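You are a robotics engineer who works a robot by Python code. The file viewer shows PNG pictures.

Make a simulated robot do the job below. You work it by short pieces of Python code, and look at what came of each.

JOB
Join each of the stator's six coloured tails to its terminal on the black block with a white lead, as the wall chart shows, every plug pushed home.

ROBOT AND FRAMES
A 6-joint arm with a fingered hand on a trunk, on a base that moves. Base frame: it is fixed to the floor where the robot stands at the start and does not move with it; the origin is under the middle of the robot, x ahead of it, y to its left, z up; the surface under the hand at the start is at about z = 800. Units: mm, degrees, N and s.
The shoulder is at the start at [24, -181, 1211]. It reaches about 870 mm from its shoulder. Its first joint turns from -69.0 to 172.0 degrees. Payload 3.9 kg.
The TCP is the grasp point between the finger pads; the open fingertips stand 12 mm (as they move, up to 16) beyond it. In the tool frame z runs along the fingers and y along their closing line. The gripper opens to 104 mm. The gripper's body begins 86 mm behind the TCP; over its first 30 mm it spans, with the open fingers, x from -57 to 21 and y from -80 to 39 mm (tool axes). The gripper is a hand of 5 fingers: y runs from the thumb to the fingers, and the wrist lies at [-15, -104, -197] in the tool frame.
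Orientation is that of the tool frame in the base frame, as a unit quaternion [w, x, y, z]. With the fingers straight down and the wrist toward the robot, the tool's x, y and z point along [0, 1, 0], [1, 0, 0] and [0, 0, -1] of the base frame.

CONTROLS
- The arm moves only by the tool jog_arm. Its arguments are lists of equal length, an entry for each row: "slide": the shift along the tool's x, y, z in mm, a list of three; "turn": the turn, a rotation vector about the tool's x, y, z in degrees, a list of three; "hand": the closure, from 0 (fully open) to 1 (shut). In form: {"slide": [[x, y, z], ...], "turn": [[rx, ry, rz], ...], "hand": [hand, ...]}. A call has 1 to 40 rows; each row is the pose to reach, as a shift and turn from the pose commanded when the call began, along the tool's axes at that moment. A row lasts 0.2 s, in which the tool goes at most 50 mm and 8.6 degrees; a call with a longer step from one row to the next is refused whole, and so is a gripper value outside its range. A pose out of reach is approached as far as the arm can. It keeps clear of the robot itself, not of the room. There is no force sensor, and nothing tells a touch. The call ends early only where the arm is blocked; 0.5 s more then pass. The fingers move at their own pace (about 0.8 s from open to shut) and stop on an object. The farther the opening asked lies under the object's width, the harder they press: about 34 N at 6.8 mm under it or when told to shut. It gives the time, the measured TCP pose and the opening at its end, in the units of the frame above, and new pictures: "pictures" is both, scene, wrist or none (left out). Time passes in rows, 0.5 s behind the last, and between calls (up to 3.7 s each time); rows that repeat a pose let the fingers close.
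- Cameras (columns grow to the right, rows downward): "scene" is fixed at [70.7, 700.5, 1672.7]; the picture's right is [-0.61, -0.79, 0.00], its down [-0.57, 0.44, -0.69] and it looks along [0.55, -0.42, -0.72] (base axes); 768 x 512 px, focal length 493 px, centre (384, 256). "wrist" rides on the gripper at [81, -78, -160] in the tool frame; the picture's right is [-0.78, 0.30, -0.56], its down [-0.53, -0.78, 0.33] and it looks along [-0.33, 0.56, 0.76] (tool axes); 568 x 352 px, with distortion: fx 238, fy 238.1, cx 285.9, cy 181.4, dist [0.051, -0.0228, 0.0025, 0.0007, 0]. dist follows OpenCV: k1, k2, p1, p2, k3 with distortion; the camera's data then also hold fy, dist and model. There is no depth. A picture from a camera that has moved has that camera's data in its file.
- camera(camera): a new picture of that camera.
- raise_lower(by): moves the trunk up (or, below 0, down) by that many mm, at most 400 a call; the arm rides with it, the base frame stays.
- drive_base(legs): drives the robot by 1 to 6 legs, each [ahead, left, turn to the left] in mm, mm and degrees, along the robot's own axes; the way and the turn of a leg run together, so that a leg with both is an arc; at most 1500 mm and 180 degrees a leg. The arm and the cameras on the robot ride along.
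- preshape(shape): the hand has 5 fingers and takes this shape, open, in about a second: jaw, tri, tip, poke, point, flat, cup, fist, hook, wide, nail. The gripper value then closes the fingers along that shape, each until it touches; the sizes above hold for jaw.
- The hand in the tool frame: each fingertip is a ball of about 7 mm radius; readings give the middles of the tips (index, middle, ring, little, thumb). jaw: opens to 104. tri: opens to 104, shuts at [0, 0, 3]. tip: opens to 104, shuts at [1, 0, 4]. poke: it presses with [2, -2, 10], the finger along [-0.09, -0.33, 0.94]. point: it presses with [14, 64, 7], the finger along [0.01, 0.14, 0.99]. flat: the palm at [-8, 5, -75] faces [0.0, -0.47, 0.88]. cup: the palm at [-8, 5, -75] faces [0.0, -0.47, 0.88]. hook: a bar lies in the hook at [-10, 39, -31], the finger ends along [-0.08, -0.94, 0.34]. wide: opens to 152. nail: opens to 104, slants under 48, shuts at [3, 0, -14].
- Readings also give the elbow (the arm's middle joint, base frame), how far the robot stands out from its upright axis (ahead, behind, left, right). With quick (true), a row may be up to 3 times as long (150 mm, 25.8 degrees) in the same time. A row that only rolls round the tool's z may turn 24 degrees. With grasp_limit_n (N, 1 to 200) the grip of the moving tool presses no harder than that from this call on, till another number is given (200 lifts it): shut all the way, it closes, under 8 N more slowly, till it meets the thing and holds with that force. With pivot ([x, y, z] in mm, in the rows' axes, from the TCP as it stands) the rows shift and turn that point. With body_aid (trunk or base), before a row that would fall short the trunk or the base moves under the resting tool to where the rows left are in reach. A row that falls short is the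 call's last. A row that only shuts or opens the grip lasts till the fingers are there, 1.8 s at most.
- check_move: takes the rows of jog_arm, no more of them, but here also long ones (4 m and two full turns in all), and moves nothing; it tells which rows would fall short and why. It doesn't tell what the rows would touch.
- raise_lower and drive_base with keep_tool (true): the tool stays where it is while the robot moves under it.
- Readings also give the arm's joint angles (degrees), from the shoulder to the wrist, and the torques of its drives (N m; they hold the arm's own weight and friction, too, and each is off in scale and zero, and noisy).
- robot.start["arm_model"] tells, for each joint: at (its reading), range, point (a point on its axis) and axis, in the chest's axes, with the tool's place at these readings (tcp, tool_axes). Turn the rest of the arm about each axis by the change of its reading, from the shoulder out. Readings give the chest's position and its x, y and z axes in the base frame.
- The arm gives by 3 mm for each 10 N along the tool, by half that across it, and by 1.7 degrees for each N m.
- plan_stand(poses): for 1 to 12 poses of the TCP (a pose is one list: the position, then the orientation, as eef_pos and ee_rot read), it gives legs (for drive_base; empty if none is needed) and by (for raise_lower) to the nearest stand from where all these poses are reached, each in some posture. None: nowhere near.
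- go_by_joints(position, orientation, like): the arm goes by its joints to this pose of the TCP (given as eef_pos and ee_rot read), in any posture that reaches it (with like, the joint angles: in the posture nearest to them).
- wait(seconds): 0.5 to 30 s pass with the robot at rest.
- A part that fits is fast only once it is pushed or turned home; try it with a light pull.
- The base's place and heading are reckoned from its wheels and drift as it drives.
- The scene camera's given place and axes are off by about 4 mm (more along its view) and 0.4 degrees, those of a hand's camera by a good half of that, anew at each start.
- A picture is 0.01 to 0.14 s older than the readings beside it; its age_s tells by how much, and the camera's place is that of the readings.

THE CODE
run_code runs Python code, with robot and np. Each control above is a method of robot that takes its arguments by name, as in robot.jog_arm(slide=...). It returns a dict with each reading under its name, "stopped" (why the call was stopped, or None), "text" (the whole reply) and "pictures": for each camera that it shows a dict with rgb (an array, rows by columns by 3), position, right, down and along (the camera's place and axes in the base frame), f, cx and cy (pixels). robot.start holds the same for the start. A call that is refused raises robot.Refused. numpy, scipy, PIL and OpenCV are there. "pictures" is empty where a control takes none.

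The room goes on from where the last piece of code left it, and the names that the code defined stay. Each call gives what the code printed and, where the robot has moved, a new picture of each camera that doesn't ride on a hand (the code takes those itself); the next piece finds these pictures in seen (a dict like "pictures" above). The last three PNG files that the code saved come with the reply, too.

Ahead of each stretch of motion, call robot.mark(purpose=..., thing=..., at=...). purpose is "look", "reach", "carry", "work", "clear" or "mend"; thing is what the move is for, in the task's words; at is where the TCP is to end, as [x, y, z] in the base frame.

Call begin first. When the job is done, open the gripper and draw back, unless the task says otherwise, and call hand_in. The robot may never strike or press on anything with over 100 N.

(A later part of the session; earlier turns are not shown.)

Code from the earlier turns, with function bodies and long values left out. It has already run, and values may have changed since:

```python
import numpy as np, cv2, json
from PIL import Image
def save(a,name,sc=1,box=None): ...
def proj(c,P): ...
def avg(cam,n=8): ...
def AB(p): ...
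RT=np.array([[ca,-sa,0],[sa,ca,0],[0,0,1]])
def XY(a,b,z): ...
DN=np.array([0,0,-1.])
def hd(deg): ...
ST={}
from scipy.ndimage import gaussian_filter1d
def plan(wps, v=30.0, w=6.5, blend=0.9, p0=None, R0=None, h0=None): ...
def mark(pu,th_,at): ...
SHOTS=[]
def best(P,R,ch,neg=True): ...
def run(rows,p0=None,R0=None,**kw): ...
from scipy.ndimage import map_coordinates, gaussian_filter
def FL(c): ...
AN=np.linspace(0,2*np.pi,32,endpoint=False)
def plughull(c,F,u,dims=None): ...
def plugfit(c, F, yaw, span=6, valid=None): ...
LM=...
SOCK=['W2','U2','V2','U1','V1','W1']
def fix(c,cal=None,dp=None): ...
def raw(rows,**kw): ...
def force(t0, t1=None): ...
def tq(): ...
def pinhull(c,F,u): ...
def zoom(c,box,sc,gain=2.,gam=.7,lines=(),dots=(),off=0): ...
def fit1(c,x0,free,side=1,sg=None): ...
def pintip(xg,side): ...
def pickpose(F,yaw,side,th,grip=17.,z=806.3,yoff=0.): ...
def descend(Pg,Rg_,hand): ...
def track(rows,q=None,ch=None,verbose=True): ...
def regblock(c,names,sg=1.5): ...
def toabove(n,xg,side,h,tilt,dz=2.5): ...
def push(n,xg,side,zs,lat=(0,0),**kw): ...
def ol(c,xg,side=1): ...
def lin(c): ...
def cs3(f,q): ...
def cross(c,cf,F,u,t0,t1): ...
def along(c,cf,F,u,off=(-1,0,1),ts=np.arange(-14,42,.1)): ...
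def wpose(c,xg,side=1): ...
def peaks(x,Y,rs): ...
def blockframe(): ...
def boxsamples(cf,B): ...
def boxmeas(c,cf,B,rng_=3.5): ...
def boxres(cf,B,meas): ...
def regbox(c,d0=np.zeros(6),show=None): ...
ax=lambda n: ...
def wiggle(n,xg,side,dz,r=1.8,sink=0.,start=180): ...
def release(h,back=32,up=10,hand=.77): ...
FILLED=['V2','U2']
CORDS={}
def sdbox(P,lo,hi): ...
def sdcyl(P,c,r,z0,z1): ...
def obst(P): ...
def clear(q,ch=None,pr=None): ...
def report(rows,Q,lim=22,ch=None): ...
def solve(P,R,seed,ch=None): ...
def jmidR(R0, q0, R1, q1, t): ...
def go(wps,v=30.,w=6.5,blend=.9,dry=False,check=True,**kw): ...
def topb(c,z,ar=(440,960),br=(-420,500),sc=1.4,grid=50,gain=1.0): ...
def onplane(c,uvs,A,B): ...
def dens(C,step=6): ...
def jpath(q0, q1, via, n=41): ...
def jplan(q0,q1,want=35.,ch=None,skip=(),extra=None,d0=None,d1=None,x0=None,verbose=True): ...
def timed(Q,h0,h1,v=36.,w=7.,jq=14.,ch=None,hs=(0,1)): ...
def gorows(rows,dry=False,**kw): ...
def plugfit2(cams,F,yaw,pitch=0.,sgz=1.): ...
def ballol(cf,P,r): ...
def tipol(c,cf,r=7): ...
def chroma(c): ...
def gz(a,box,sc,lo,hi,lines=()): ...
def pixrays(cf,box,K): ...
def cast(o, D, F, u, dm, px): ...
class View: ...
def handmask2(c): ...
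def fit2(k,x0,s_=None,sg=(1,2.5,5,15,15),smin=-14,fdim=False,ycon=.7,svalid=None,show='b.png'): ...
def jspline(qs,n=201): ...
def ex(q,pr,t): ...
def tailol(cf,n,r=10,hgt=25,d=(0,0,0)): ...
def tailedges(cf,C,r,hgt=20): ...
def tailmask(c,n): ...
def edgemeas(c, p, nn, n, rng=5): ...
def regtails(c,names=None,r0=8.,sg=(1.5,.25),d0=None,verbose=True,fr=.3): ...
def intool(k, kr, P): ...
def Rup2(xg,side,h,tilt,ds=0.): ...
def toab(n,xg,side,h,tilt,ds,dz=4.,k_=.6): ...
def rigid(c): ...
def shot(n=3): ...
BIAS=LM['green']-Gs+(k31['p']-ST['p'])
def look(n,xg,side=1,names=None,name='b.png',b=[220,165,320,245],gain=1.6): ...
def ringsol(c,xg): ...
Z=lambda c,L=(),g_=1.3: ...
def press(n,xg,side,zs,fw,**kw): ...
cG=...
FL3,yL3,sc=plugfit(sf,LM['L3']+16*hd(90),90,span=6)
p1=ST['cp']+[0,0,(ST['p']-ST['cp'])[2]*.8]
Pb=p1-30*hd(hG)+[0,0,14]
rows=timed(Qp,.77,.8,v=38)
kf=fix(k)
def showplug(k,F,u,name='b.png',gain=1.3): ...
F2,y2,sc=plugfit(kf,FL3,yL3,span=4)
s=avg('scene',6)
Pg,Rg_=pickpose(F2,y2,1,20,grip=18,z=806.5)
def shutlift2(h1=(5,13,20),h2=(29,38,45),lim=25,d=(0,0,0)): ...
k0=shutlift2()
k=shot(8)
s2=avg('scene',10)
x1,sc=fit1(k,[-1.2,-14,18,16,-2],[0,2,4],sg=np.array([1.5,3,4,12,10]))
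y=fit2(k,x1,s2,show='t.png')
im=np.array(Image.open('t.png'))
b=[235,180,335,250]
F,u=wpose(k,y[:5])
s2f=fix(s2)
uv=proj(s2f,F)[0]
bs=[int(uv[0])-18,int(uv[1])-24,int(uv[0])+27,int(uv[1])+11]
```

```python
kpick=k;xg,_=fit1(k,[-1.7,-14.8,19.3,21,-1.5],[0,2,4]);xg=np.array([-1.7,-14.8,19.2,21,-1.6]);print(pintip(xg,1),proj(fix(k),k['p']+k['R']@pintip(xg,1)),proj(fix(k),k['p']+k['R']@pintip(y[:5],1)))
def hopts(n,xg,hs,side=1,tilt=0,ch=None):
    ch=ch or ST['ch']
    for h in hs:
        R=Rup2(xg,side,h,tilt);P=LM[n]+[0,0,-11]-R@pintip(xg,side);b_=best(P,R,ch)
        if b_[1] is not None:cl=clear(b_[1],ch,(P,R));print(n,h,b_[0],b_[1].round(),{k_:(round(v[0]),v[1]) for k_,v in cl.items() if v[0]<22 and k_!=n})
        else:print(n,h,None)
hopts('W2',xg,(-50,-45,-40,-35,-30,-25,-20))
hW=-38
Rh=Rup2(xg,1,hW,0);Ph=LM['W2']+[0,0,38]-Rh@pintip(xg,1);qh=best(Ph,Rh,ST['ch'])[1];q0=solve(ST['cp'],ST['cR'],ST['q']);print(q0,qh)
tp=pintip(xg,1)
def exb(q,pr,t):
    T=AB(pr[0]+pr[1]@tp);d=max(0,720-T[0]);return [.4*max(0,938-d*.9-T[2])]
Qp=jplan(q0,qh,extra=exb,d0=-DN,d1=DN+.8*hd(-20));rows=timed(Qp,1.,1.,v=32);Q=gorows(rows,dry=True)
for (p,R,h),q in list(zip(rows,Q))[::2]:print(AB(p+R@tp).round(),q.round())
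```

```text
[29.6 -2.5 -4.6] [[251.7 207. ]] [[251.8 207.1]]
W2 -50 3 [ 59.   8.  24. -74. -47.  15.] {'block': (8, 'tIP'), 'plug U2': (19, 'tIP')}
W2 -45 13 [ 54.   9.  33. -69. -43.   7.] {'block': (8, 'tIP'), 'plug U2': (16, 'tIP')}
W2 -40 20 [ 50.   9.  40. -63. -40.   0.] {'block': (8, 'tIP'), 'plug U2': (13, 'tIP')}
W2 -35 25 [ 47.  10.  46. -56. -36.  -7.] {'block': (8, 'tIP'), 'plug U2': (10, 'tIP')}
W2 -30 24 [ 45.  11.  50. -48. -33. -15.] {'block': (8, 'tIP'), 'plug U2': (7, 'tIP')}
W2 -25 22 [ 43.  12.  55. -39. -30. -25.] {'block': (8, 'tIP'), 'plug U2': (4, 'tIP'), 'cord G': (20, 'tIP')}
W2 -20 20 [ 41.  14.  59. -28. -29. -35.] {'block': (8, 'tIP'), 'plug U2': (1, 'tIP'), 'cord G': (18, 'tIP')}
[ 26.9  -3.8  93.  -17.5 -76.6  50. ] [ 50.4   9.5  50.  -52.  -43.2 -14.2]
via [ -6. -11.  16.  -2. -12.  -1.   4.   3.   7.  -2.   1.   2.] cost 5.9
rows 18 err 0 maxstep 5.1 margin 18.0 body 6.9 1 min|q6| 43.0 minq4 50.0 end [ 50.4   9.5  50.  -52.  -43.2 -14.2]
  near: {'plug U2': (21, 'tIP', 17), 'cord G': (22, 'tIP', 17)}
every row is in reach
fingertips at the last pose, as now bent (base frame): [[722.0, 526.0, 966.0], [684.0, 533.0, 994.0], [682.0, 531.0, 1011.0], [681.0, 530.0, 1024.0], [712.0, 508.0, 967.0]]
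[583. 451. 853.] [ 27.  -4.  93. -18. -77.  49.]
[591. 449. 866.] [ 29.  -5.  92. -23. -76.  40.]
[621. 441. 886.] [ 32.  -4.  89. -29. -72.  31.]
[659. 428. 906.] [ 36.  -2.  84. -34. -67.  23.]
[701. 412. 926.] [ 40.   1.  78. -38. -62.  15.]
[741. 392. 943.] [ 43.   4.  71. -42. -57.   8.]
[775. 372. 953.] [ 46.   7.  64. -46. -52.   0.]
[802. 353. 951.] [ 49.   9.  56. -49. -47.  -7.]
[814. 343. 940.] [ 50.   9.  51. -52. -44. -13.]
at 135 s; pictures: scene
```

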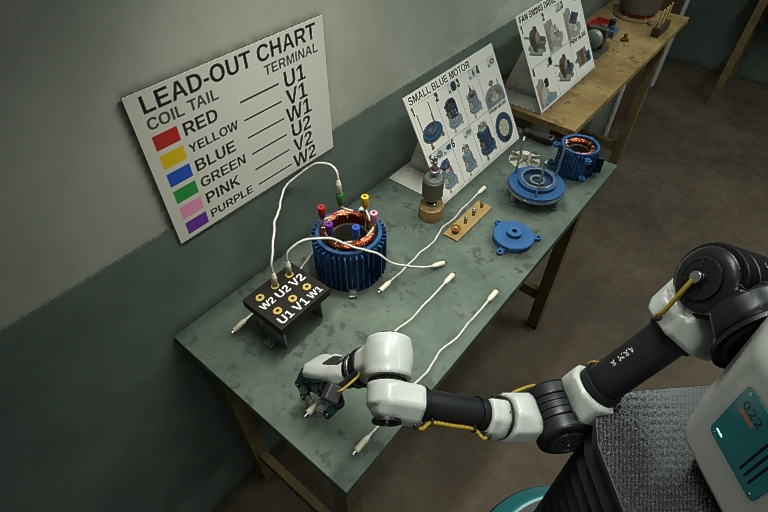

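```python
gorows(rows)
k=shot(8);kf=fix(k)
save(zoom(k,[0,0,568,352],2,gain=1.6),'a.png')
b=[235,180,335,250]
save(np.hstack([zoom(k,b,9,gain=2.2),zoom(k,b,9,gain=2.2,lines=ol(k,xg))]),'b.png')
d=regblock(k,[n for n in SOCK if n not in FILLED])
```

```text
rows 18 err 0 maxstep 5.1 margin 18.0 body 6.9 1 min|q6| 43.0 minq4 50.0 end [ 50.4   9.5  50.  -52.  -43.2 -14.2]
  near: {'plug U2': (21, 'tIP', 17), 'cord G': (22, 'tIP', 17)}
t 139.4 stopped None pos [731.2, 512.7, 963.8] AB [828.4 333.6 963.8] gap 4.9 tips [4.2, 8.5, -13.9] [2.8, -12.6, -15.2] 
  q [49.9, 9.4, 0.0, 51.2, -51.7, -43.7, -14.8] tq [17.67, 4.71, 0.7, 7.02, -0.91, 0.82, 0.06] chest [-48.6, 163.8, 1194.9]
  miss [ 0.8 -0.4 -0.6] [-0.1 -0.  -0.1]
camera shift (a,b,z) [0.2, -0.16, -0.55] corr 0.948 ['W2', 'U1', 'V1']
at 140 s; pictures: scene, a.png, b.png
```

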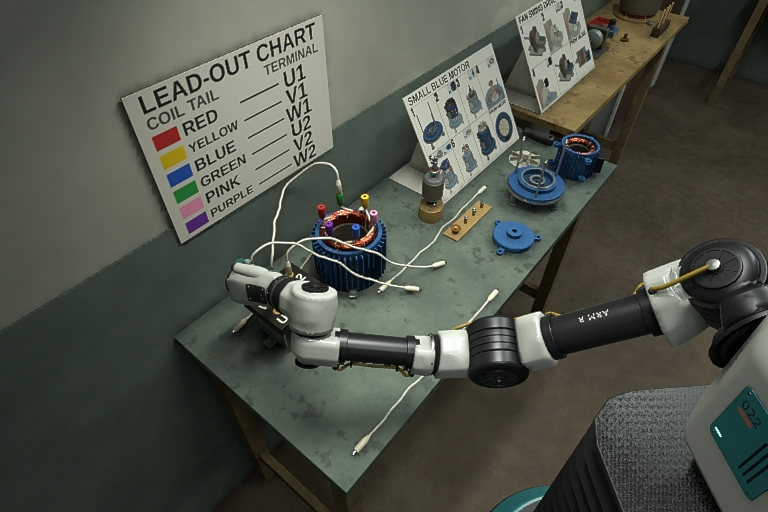

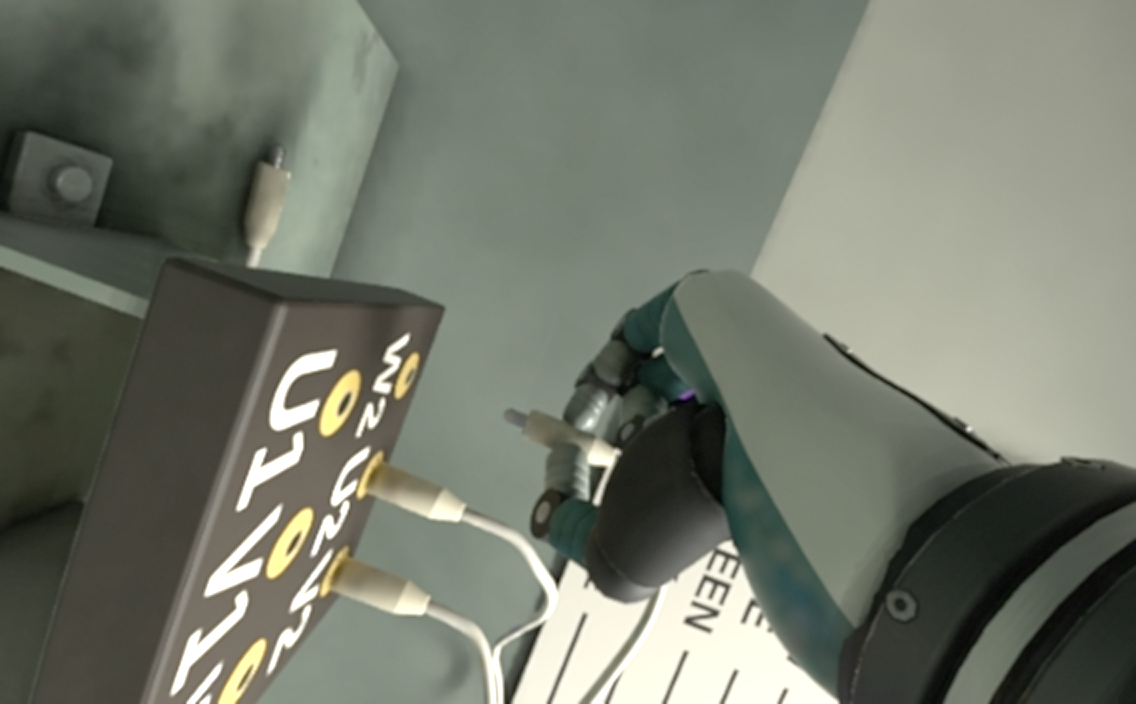

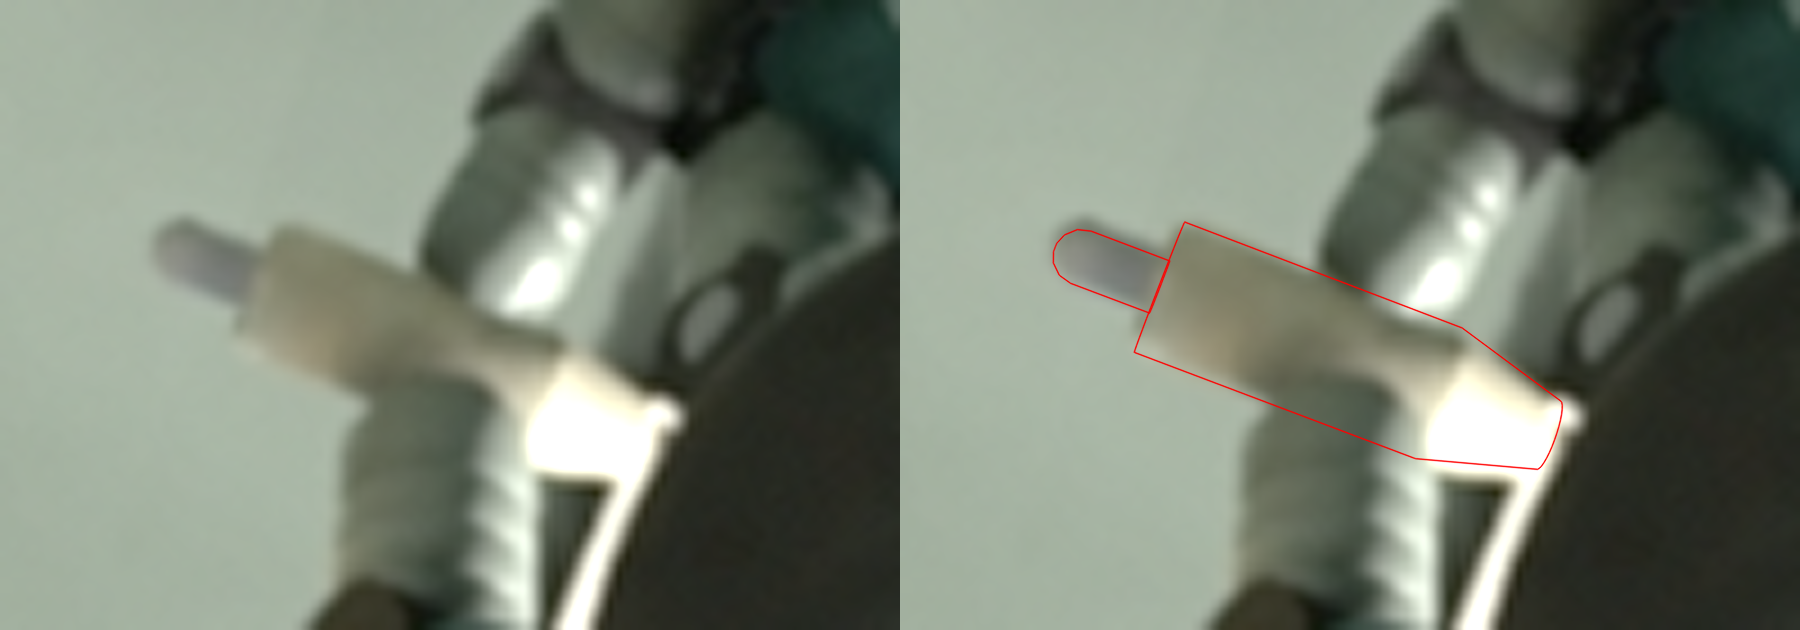

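```python
x1,sc=fit1(k,[-1.7,-14.8,19.2,18,-1.6],[0,2,3],sg=np.array([.4,3,1,4,10]));print(x1,pintip(x1,1))
y=fit2(k,x1,None,show=None,sg=(.5,.5,1,6,.5));y=fit2(k,x1,None,show=None)
im=zoom(k,[180,180,420,352],5,gain=1.4)
for n,col in(('G',(255,0,0)),('V2',(0,255,0))):
    for u_,v_ in proj(kf,CORDS[n]@RT.T):
        if abs(u_)<2000 and abs(v_)<2000:cv2.circle(im,(int((u_-180)*5),int((v_-180)*5)),2,col,-1)
save(im,'a.png')
s=avg('scene',6);sf=fix(s);save(s['rgb'],'b.png',sc=4,box=[220,130,470,330])
```

```text
[ -2.2 -14.8  19.1  14.4  -1.6] [30.5 -3.  -7.7]
fit [-2.48, -13.35, 18.97, 10.09, -1.38, -0.0, -0.0, -0.0, 5.75, 9.3, 2.2] sd [0.5, 1.1, 0.4, 2.1, 0.9] cost 45.5 tip [30.8 -3.2 -8.4]
fit [-2.03, -12.03, 18.48, 11.26, -0.41, -0.0, -0.0, 0.0, 5.75, 9.3, 2.2] sd [0.6, 1.2, 0.5, 3.0, 1.7] cost 38.3 tip [30.2 -2.2 -6.6]
at 140 s; pictures: a.png, b.png
```

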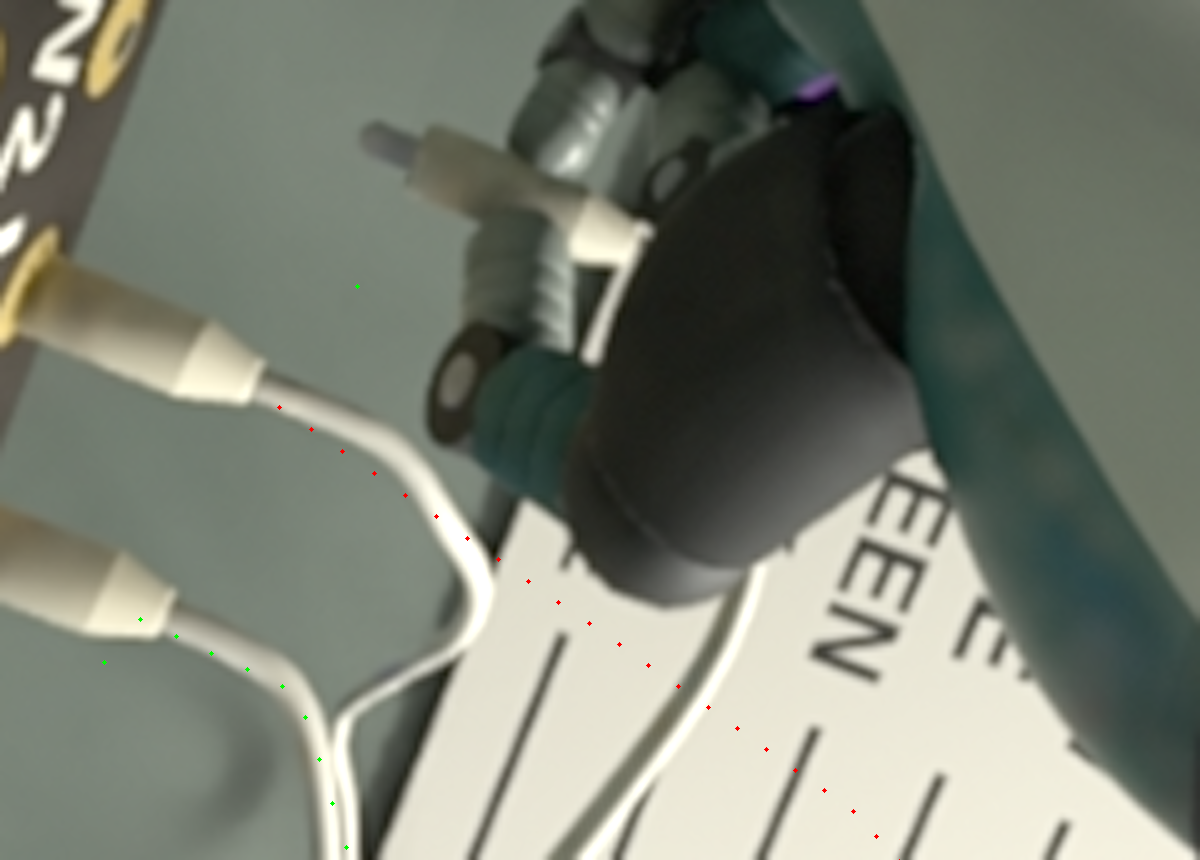

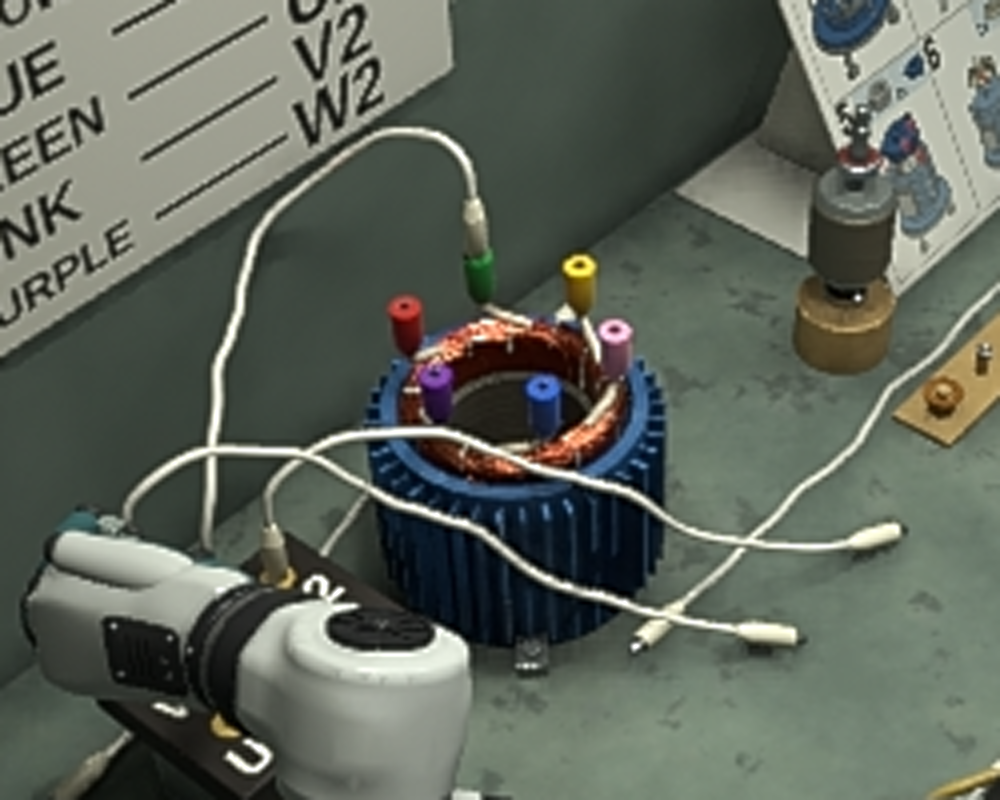

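```python
CORDS.pop('G')
CORDS['G']=dens([(815,302,935),(820,298,965),(850,280,985),(885,250,1000),(905,190,1020),(890,120,1050),(855,80,1060),(841,74,1020)])
xg=np.array([-1.9,-14.2,18.9,15.3,-1.2]);print(pintip(xg,1))
def insert(n,xg,side,h,ptrue,tilt=0,ds=0,zs=(1,-1,-3,-5,-6.5),fw=(.15,0),lat=(0,0)):
    global BIAS
    off=ptrue-ST['cp'];print('true-cmd',AB(off));Ri=Rup2(xg,side,h,tilt,ds);Pi=LM[n]-off-Ri@pintip(xg,side)+XY(lat[0],lat[1],0)
    rows=plan([(Pi+[0,0,12],Ri,1.,14),(Pi+[0,0,3],None,1.,5)],w=4,p0=ST['cp'],R0=ST['cR']);Q,ok=track(rows);report(rows,Q);assert ok
    run(rows,ST['cp'],ST['cR']);ST['t0']=tq();ST['Pi']=Pi;ST['tg']=Pi+off
def enter(n,xg,side,zs=(1,-1,-3,-5,-6.5),fw=(.15,0),lat=(0,0)):
    Pi=ST['Pi']+XY(lat[0],lat[1],0);raw([(Pi+[0,0,z]+XY(fw[0],fw[1],0)*max(0,-z),None,1.) for z in zs]);print('pin',AB(ST['p']-ST['tg']),'F',force(ST['t0']))
def lookb(n,xg,side=1,name='b.png',b=[220,165,320,245],gain=2.):
    k=shot(5);kf=fix(k);print(n,'in tool',k['R'].T@(LM[n]-k['p']),'pin-sock',AB(k['p']+k['R']@pintip(xg,side)-LM[n]))
    cir=np.stack([np.cos(AN),np.sin(AN),0*AN],1);save(np.hstack([zoom(k,b,9,gain=gain),zoom(k,b,9,gain=gain,lines=ol(k,xg,side)+[proj(kf,LM[n]+9*cir),proj(kf,LM[n]+3*cir)])]),name);return k
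BIAS=np.zeros(3)
insert('W2',xg,1,hW,k['p']+d*[1,1,0])
k=lookb('W2',xg);save(zoom(k,[0,0,568,352],2,gain=1.6),'a.png')
```

```text
[30.2 -2.5 -6.8]
true-cmd [-0.  -0.8 -0.2]
rows 7 err 0 maxstep 6.3 margin 32.0 body 28.3 3 min|q6| 38.0 minq4 42.0 end [ 48.7   9.6  41.7 -68.6 -37.5   0.5]
  near: {'plug U2': (13, 'tIP', 6), 'cord G': (16, 'tIP', 4)}
t 141.3 stopped None pos [730.5, 514.4, 931.7] AB [828.1 335.4 931.7] gap 4.9 tips [4.2, 8.5, -13.9] [2.8, -12.6, -15.2] 
  q [48.1, 9.8, 0.0, 43.2, -67.4, -37.7, -0.8] tq [17.8, 4.44, 0.56, 6.85, -0.87, 0.41, 0.03] chest [-48.6, 163.7, 1194.9]
  miss [ 0.5 -0.1  0.8] [ 0.  -0.1  0.2]
W2 in tool [33.6 -3.6 -5.9] pin-sock [0.6 0.8 3.5]
at 141 s; pictures: scene, b.png, a.png
```

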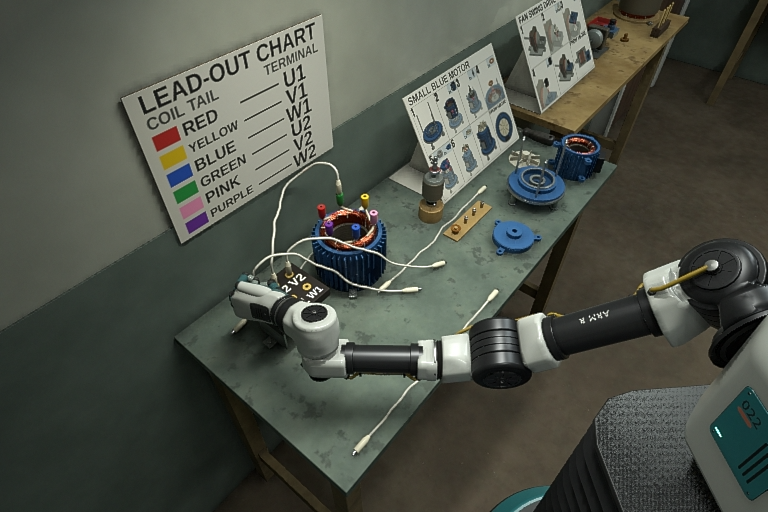

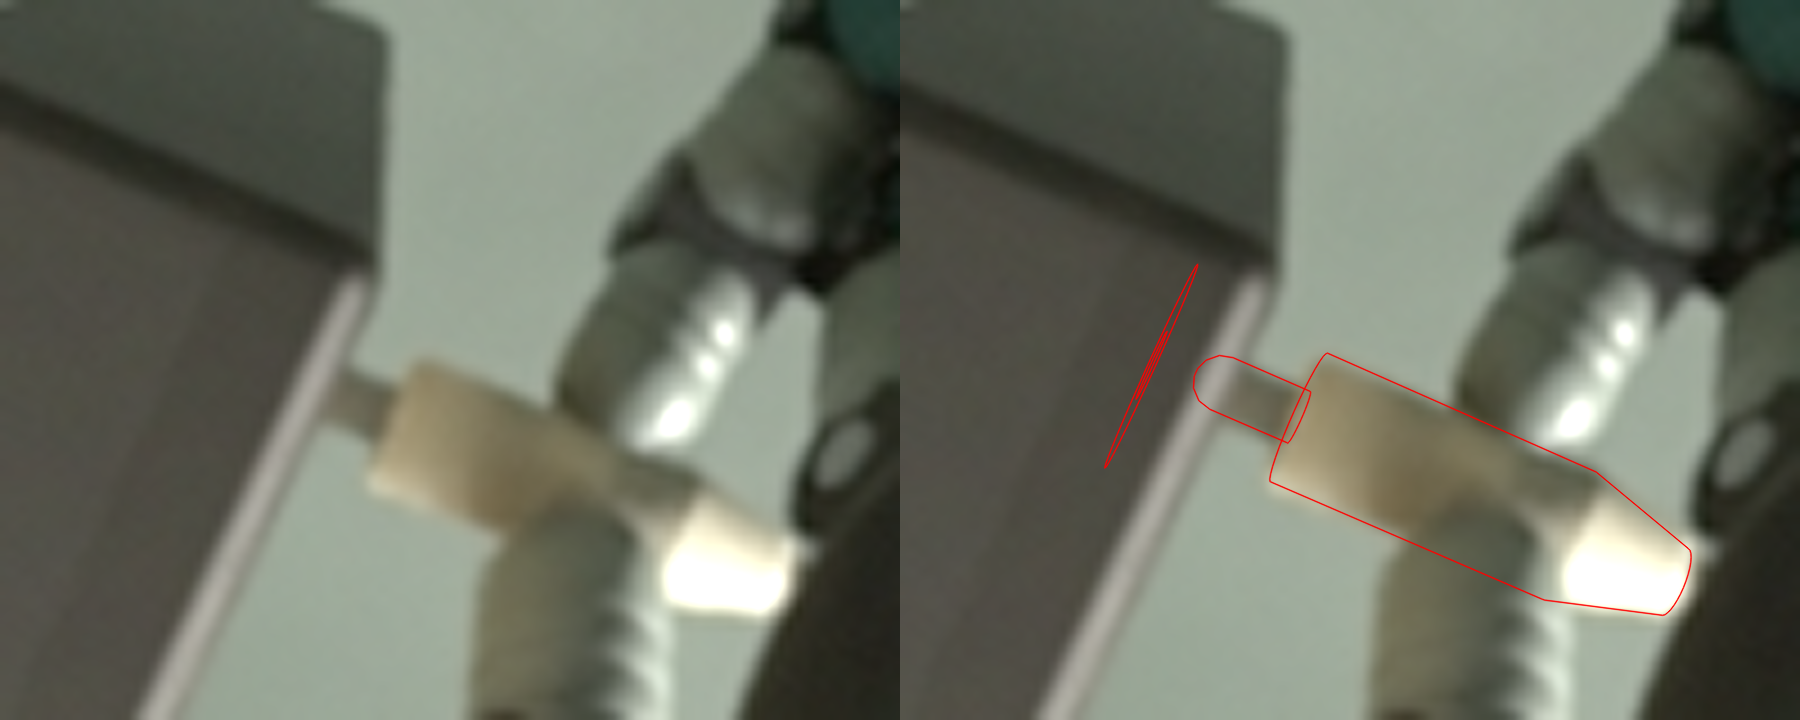

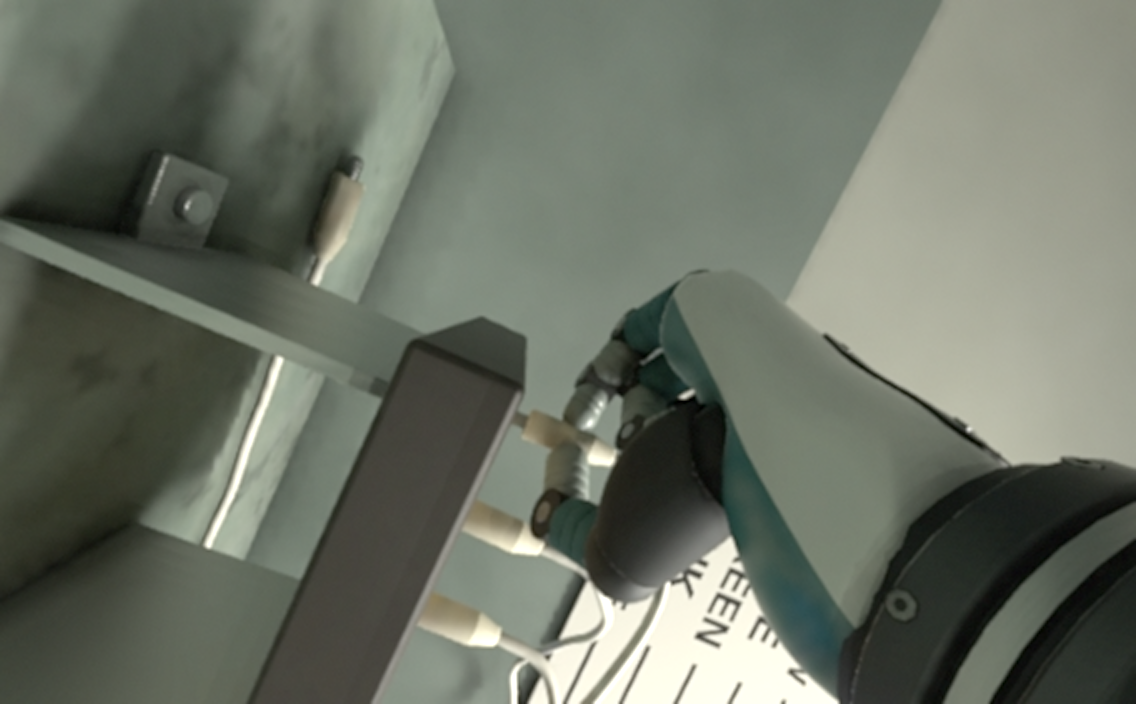

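```python
mark('work','white lead plug into terminal W2',ST['p']+[0,0,-15])
enter('W2',xg,1,lat=(-.3,0));k=lookb('W2',xg)
```

```text
t 142.7 stopped None pos [730.9, 515.1, 926.4] AB [828.6 336.  926.4] gap 4.8 tips [4.2, 8.5, -13.9] [1.6, -12.5, -15.3] 
  q [48.5, 10.0, 0.0, 41.3, -69.5, -36.9, 1.8] tq [12.94, 3.37, 0.85, 3.75, 0.64, 0.25, 0.25] chest [-51.3, 164.4, 1193.1]
  miss [0.2 0.4 5. ] [ 0.3 -0.4  0.1]
pin [ 1.   1.1 -1.3] F [-2. -0.  8.]
W2 in tool [29.2 -4.5 -7.3] pin-sock [ 1.5  1.4 -1.1]
at 143 s; pictures: scene, b.png
```

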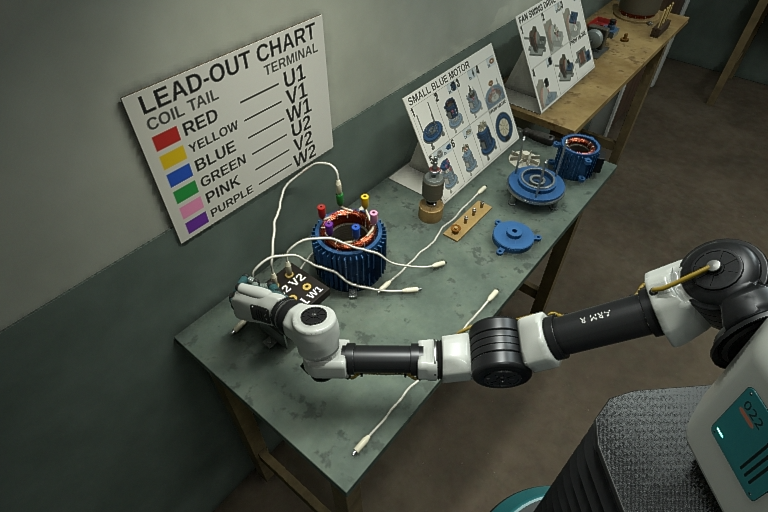

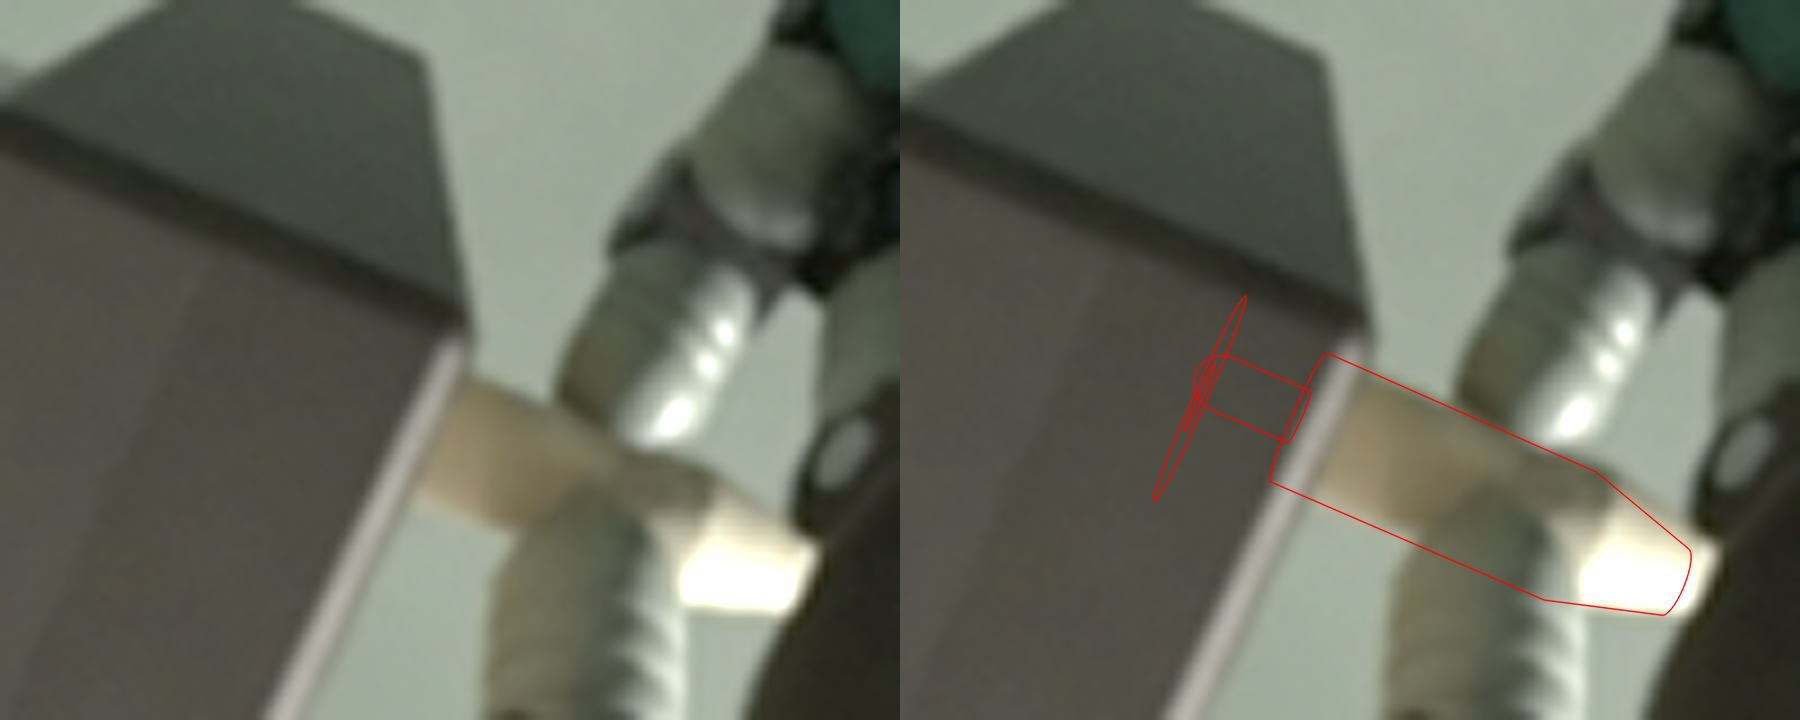

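```python
def plugside(c,n,cf=None,verbose=True):
    # sideways offset of a seated plug in the picture (mm, to the camera's left), from its silhouette edges
    cf=cf or fix(c);v=LM[n]-cf['position'];v[2]=0;v/=np.linalg.norm(v);lf=np.cross([0,0,1.],v);L=lin_=FL(c).astype(float);t=np.arange(-11,11.01,.1);o=[]
    for z in(13,16,19,22):
        uv=proj(cf,LM[n]+[0,0,z]+t[:,None]*lf);V=np.stack([map_coordinates(L[...,j],[uv[:,1],uv[:,0]],order=3,mode='nearest') for j in range(3)],1);ch_=(V[:,0]-V[:,1]*.93)/(V[:,1]+10)
        gch=np.gradient(gaussian_filter1d(ch_,5));i=np.argmax(gch*(np.abs(t+5.75)<3));j=np.argmax(-gch*(np.abs(t-5.75)<3));o.append(((t[i]+t[j])/2,t[j]-t[i]))
    o=np.array(o)
    if verbose:print(c['id'],n,'left by',o[:,0].round(1).tolist(),'width',o[:,1].round(1).tolist())
    return np.median(o[:,0])
for c in SHOTS[-3:]:
    for n in('U2','V2'):plugside(c,n)
    print('  pin-sock',AB(c['p']+c['R']@pintip(xg,1)-LM['W2']),'rigid-cmd',AB(c['p']-c['cp']))
c=SHOTS[-2];cf=fix(c);save(zoom(c,[200,190,320,340],7,gain=2,lines=[plughull(cf,LM[n]+[0,0,.9],DN) for n in('U2','V2')]+ol(c,xg)),'a.png')
```

```text
42 U2 left by [-1.2, -1.3, -1.9, -1.6] width [11.8, 12.2, 11.9, 12.2]
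42 V2 left by [-0.8, -0.9, -1.0, -1.0] width [11.9, 12.0, 12.1, 12.2]
  pin-sock [-2.   0.5 38.1] rigid-cmd [-0.2 -0.6 -0.2]
43 U2 left by [-0.7, -0.8, -1.0, -1.0] width [11.9, 12.0, 12.0, 12.2]
43 V2 left by [-0.3, -0.5, -0.5, -0.6] width [12.3, 12.1, 12.3, 12.5]
  pin-sock [0.6 0.8 3.5] rigid-cmd [ 0.5 -0.   0.4]
44 U2 left by [-0.4, -0.6, -0.9, -0.9] width [12.2, 12.0, 11.9, 12.0]
44 V2 left by [-0.3, -0.3, -0.4, -0.5] width [11.9, 12.1, 12.3, 12.0]
  pin-sock [ 1.5  1.4 -1.1] rigid-cmd [0.6 0.6 5.3]
at 143 s; pictures: a.png
```

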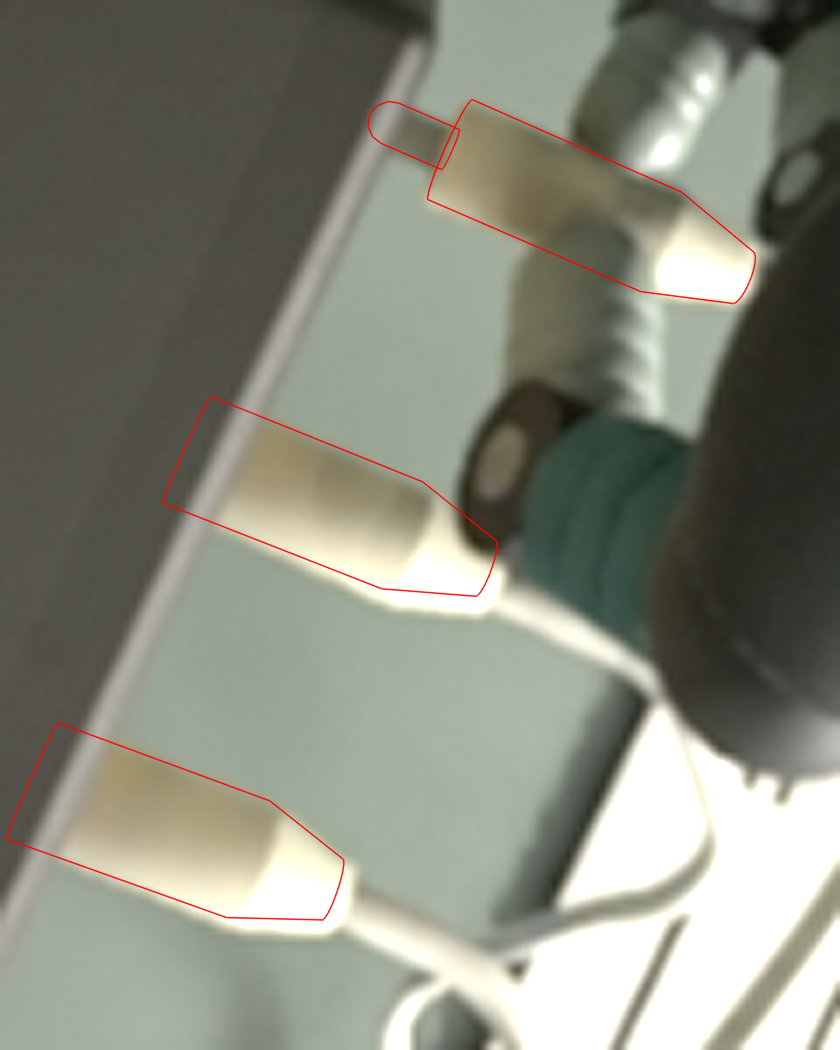

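```python
mark('mend','white lead plug into terminal W2',ST['p']+[0,0,-10])
def search(lat,z0=-2.5,z1=-6.5,r=1.6,start=180,n=7):
    Pi=ST['Pi']+XY(lat[0],lat[1],0);rows=[(ST['cp']*[1,1,0]+[0,0,Pi[2]+z0],None,1.),(Pi+[0,0,z0],None,1.)]
    for i in range(n):a=np.radians(start+60*i);rows.append((Pi+XY(r*np.cos(a),r*np.sin(a),z0-1.*(i+1)/n),None,1.))
    rows+=[(Pi+[0,0,(z0+z1)/2-.5],None,1.),(Pi+[0,0,z1],None,1.)];raw(rows);print('pin',AB(ST['p']-ST['tg']),'F',force(ST['t0']))
search((-.8,-1.4));k=lookb('W2',xg)
```

```text
t 145.3 stopped None pos [731.3, 514.4, 926.5] AB [828.9 335.3 926.5] gap 4.4 tips [4.2, 8.5, -13.9] [2.9, -11.8, -16.3] 
  q [48.1, 9.9, 0.0, 42.2, -69.0, -37.1, 1.2] tq [12.26, 3.75, 0.67, 4.84, 0.27, 0.21, 0.2] chest [-50.8, 164.1, 1193.1]
  miss [1.8 1.4 5.1] [ 0.2 -0.3  0.1]
pin [ 1.3  0.4 -1.2] F [0.  0.4 6.5]
W2 in tool [29.  -3.6 -7.1] pin-sock [ 0.7  0.9 -1.2]
at 145 s; pictures: scene, b.png
```

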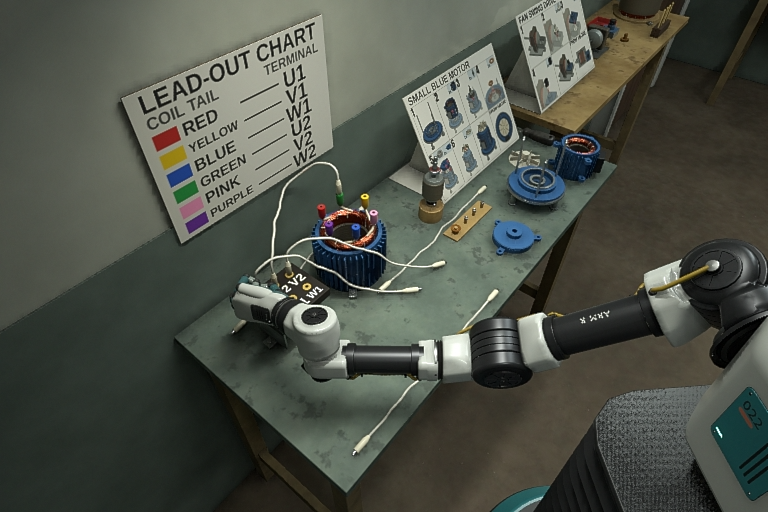

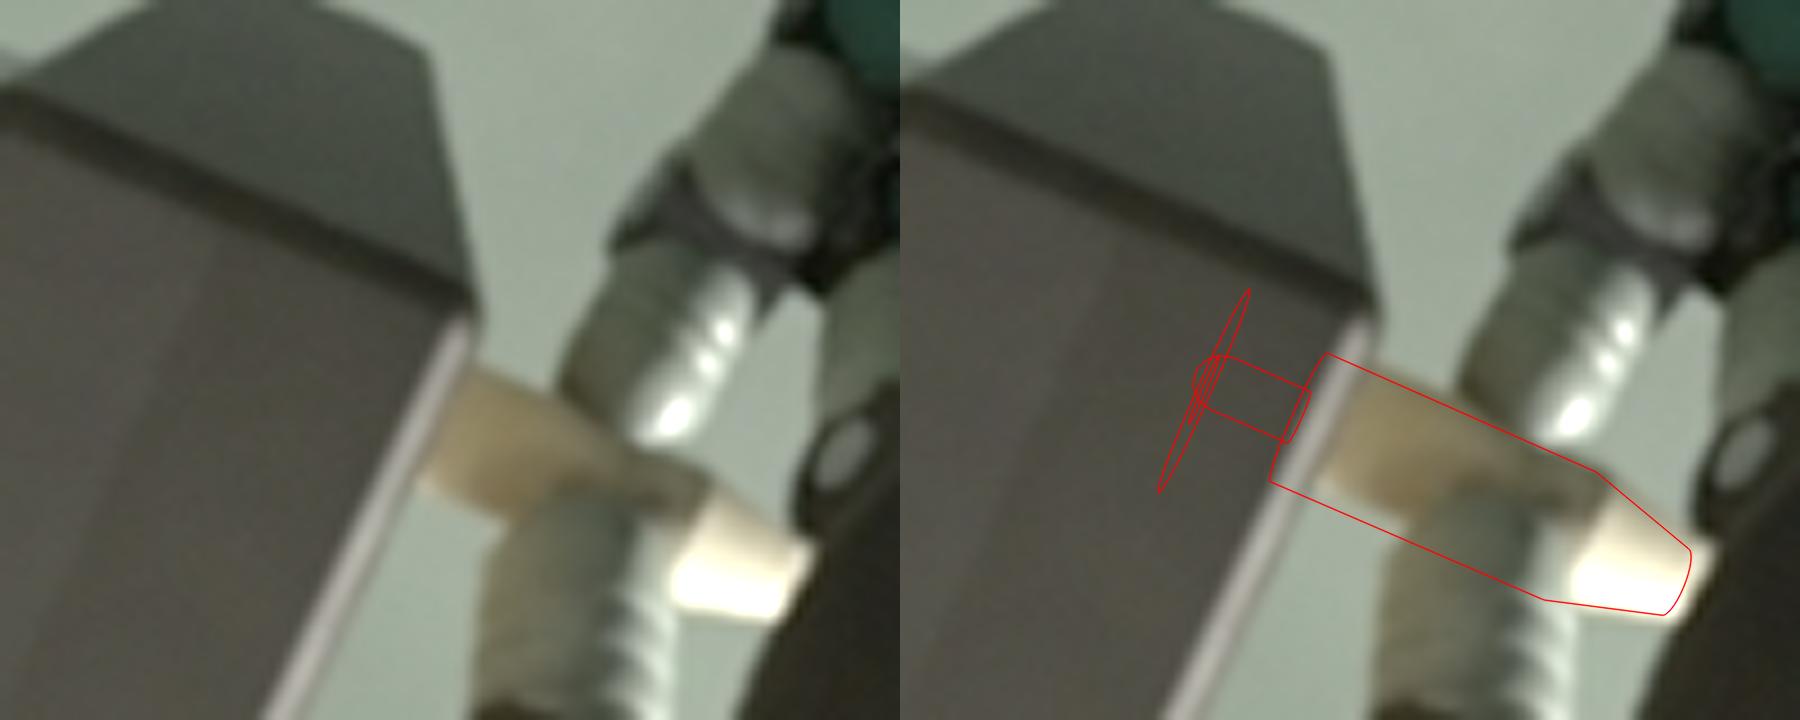

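```python
Pi=ST['Pi'];raw([(ST['cp']+[0,0,5],None,1.),(ST['cp']+[0,0,9],None,1.),(Pi+XY(-1.6,-1.2,4.5),None,1.),(Pi+XY(-2,-1.4,5),None,1.)])
k=lookb('W2',xg);[plugside(k,n) for n in('U2','V2')];print('rigid-cmd',AB(k['p']-k['cp']))
x1,sc=fit1(k,[-1.9,-14.2,18.9,15.3,0],[0,2,3],sg=np.array([.5,3,1,6,10]));print(x1,pintip(x1,1))
y=fit2(k,x1,None,show='t.png')
```

```text
t 146.4 stopped None pos [730.2, 513.4, 933.5] AB [827.6 334.5 933.5] gap 4.4 tips [4.9, 7.6, -12.6] [3.0, -12.0, -14.9] 
  q [47.8, 9.7, 0.0, 44.4, -66.5, -38.1, -2.1] tq [16.63, 4.16, 0.64, 7.39, -0.64, 0.3, 0.0] chest [-50.1, 165.9, 1192.2]
  miss [1.8 0.7 0.6] [-0.1 -0.1  0.1]
W2 in tool [35.6 -2.6 -5.2] pin-sock [-0.   0.1  5.6]
46 U2 left by [-0.3, -0.5, -0.9, -0.9] width [12.2, 12.0, 11.9, 12.3]
46 V2 left by [0.1, -0.1, -0.2, -0.2] width [11.9, 12.2, 12.1, 12.2]
rigid-cmd [1.8 0.7 0.4]
[ -2.1 -14.2  19.2  15.6   0. ] [30.5 -2.1 -6.5]
fit [-1.96, -13.26, 19.25, 13.56, -0.35, -0.0, 0.0, 0.0, 5.75, 9.3, 2.2] sd [0.5, 1.3, 0.5, 3.4, 1.9] cost 46.7 tip [30.8 -2.1 -6.6]
at 146 s; pictures: scene, b.png, t.png
```

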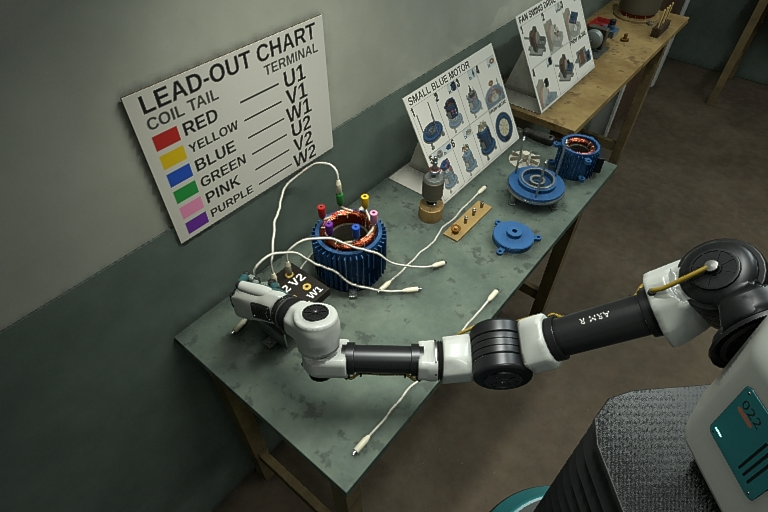

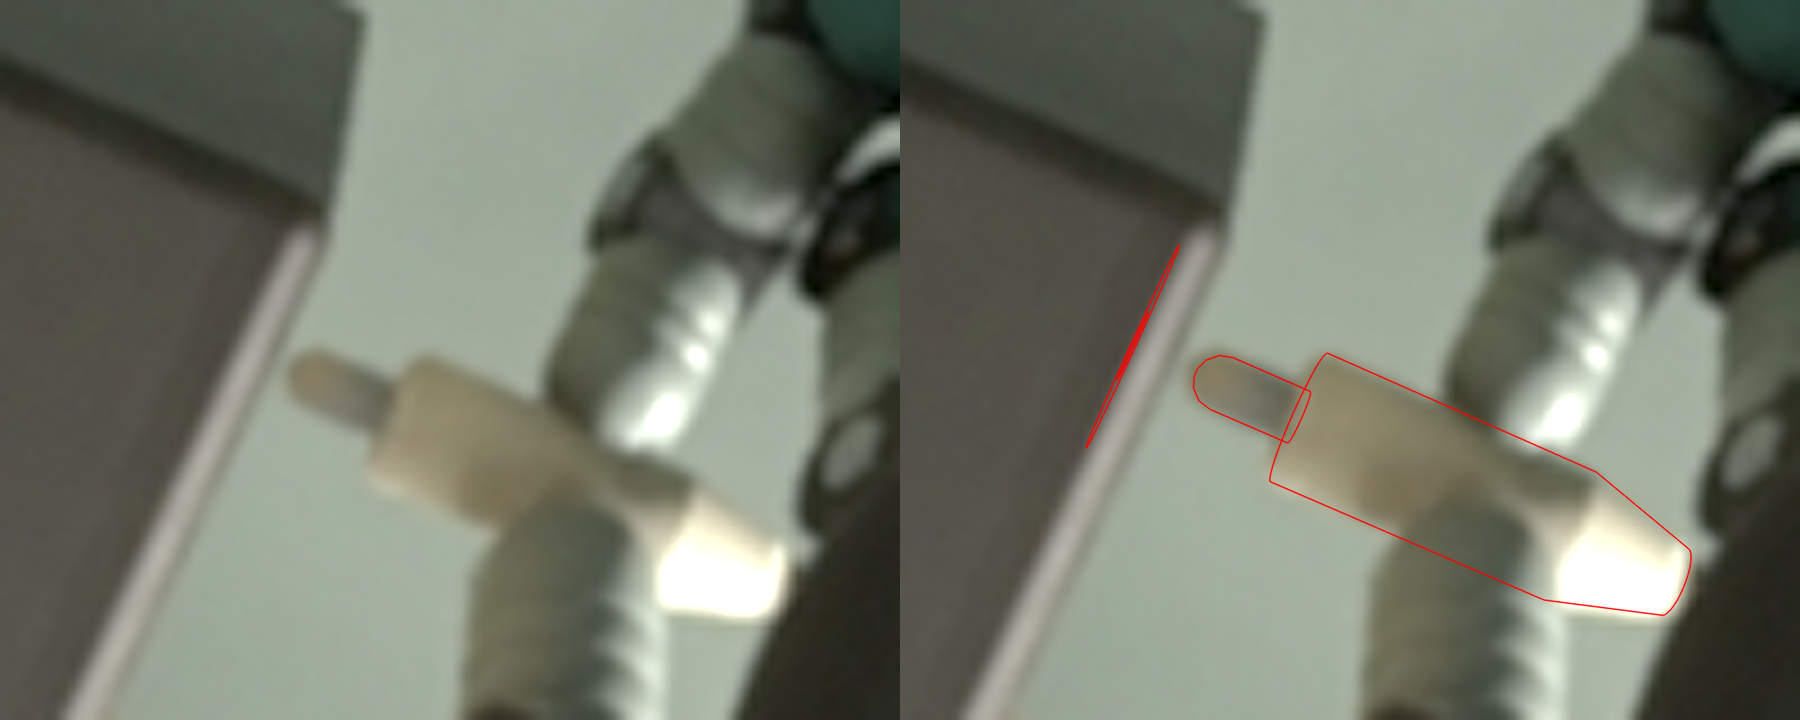

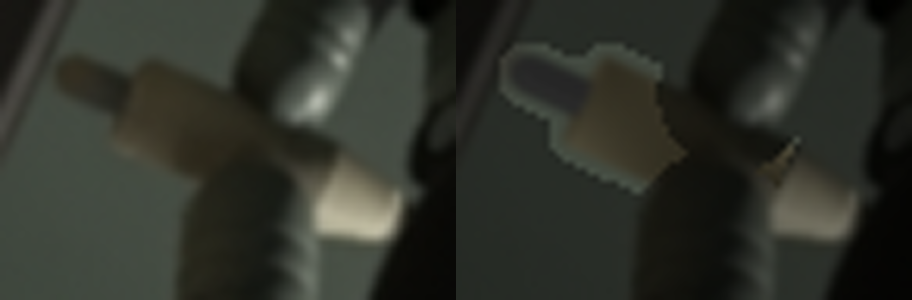

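```python
xg=x1.copy();mark('work','white lead plug into terminal W2',ST['p']+[0,0,-15])
enter('W2',xg,1,zs=(3,1,-1,-3,-5,-6),lat=(-2,-1.5),fw=(.1,0));k=lookb('W2',xg);[plugside(k,n) for n in('U2','V2')];print('rigid-cmd',AB(k['p']-k['cp']))
```

```text
t 148.1 stopped None pos [730.6, 513.4, 924.1] AB [827.9 334.4 924.1] gap 4.9 tips [3.9, 8.2, -14.3] [3.1, -11.7, -15.7] 
  q [47.6, 9.9, 0.0, 42.6, -68.7, -37.2, 0.9] tq [15.34, 4.05, 0.7, 5.48, 0.08, 0.68, 0.17] chest [-51.0, 165.6, 1192.0]
  miss [1.6 0.6 2.2] [ 0.  -0.1  0.2]
pin [ 0.4 -0.5 -3.6] F [-4.  -1.2  4.9]
W2 in tool [26.7 -1.6 -7.9] pin-sock [ 0.  -0.5 -4. ]
47 U2 left by [-0.1, -0.6, -0.7, -0.9] width [12.7, 11.8, 11.7, 11.9]
47 V2 left by [-0.1, 0.2, 0.1, 0.0] width [11.8, 12.2, 12.2, 12.3]
rigid-cmd [1.  0.  2.2]
at 148 s; pictures: scene, b.png
```

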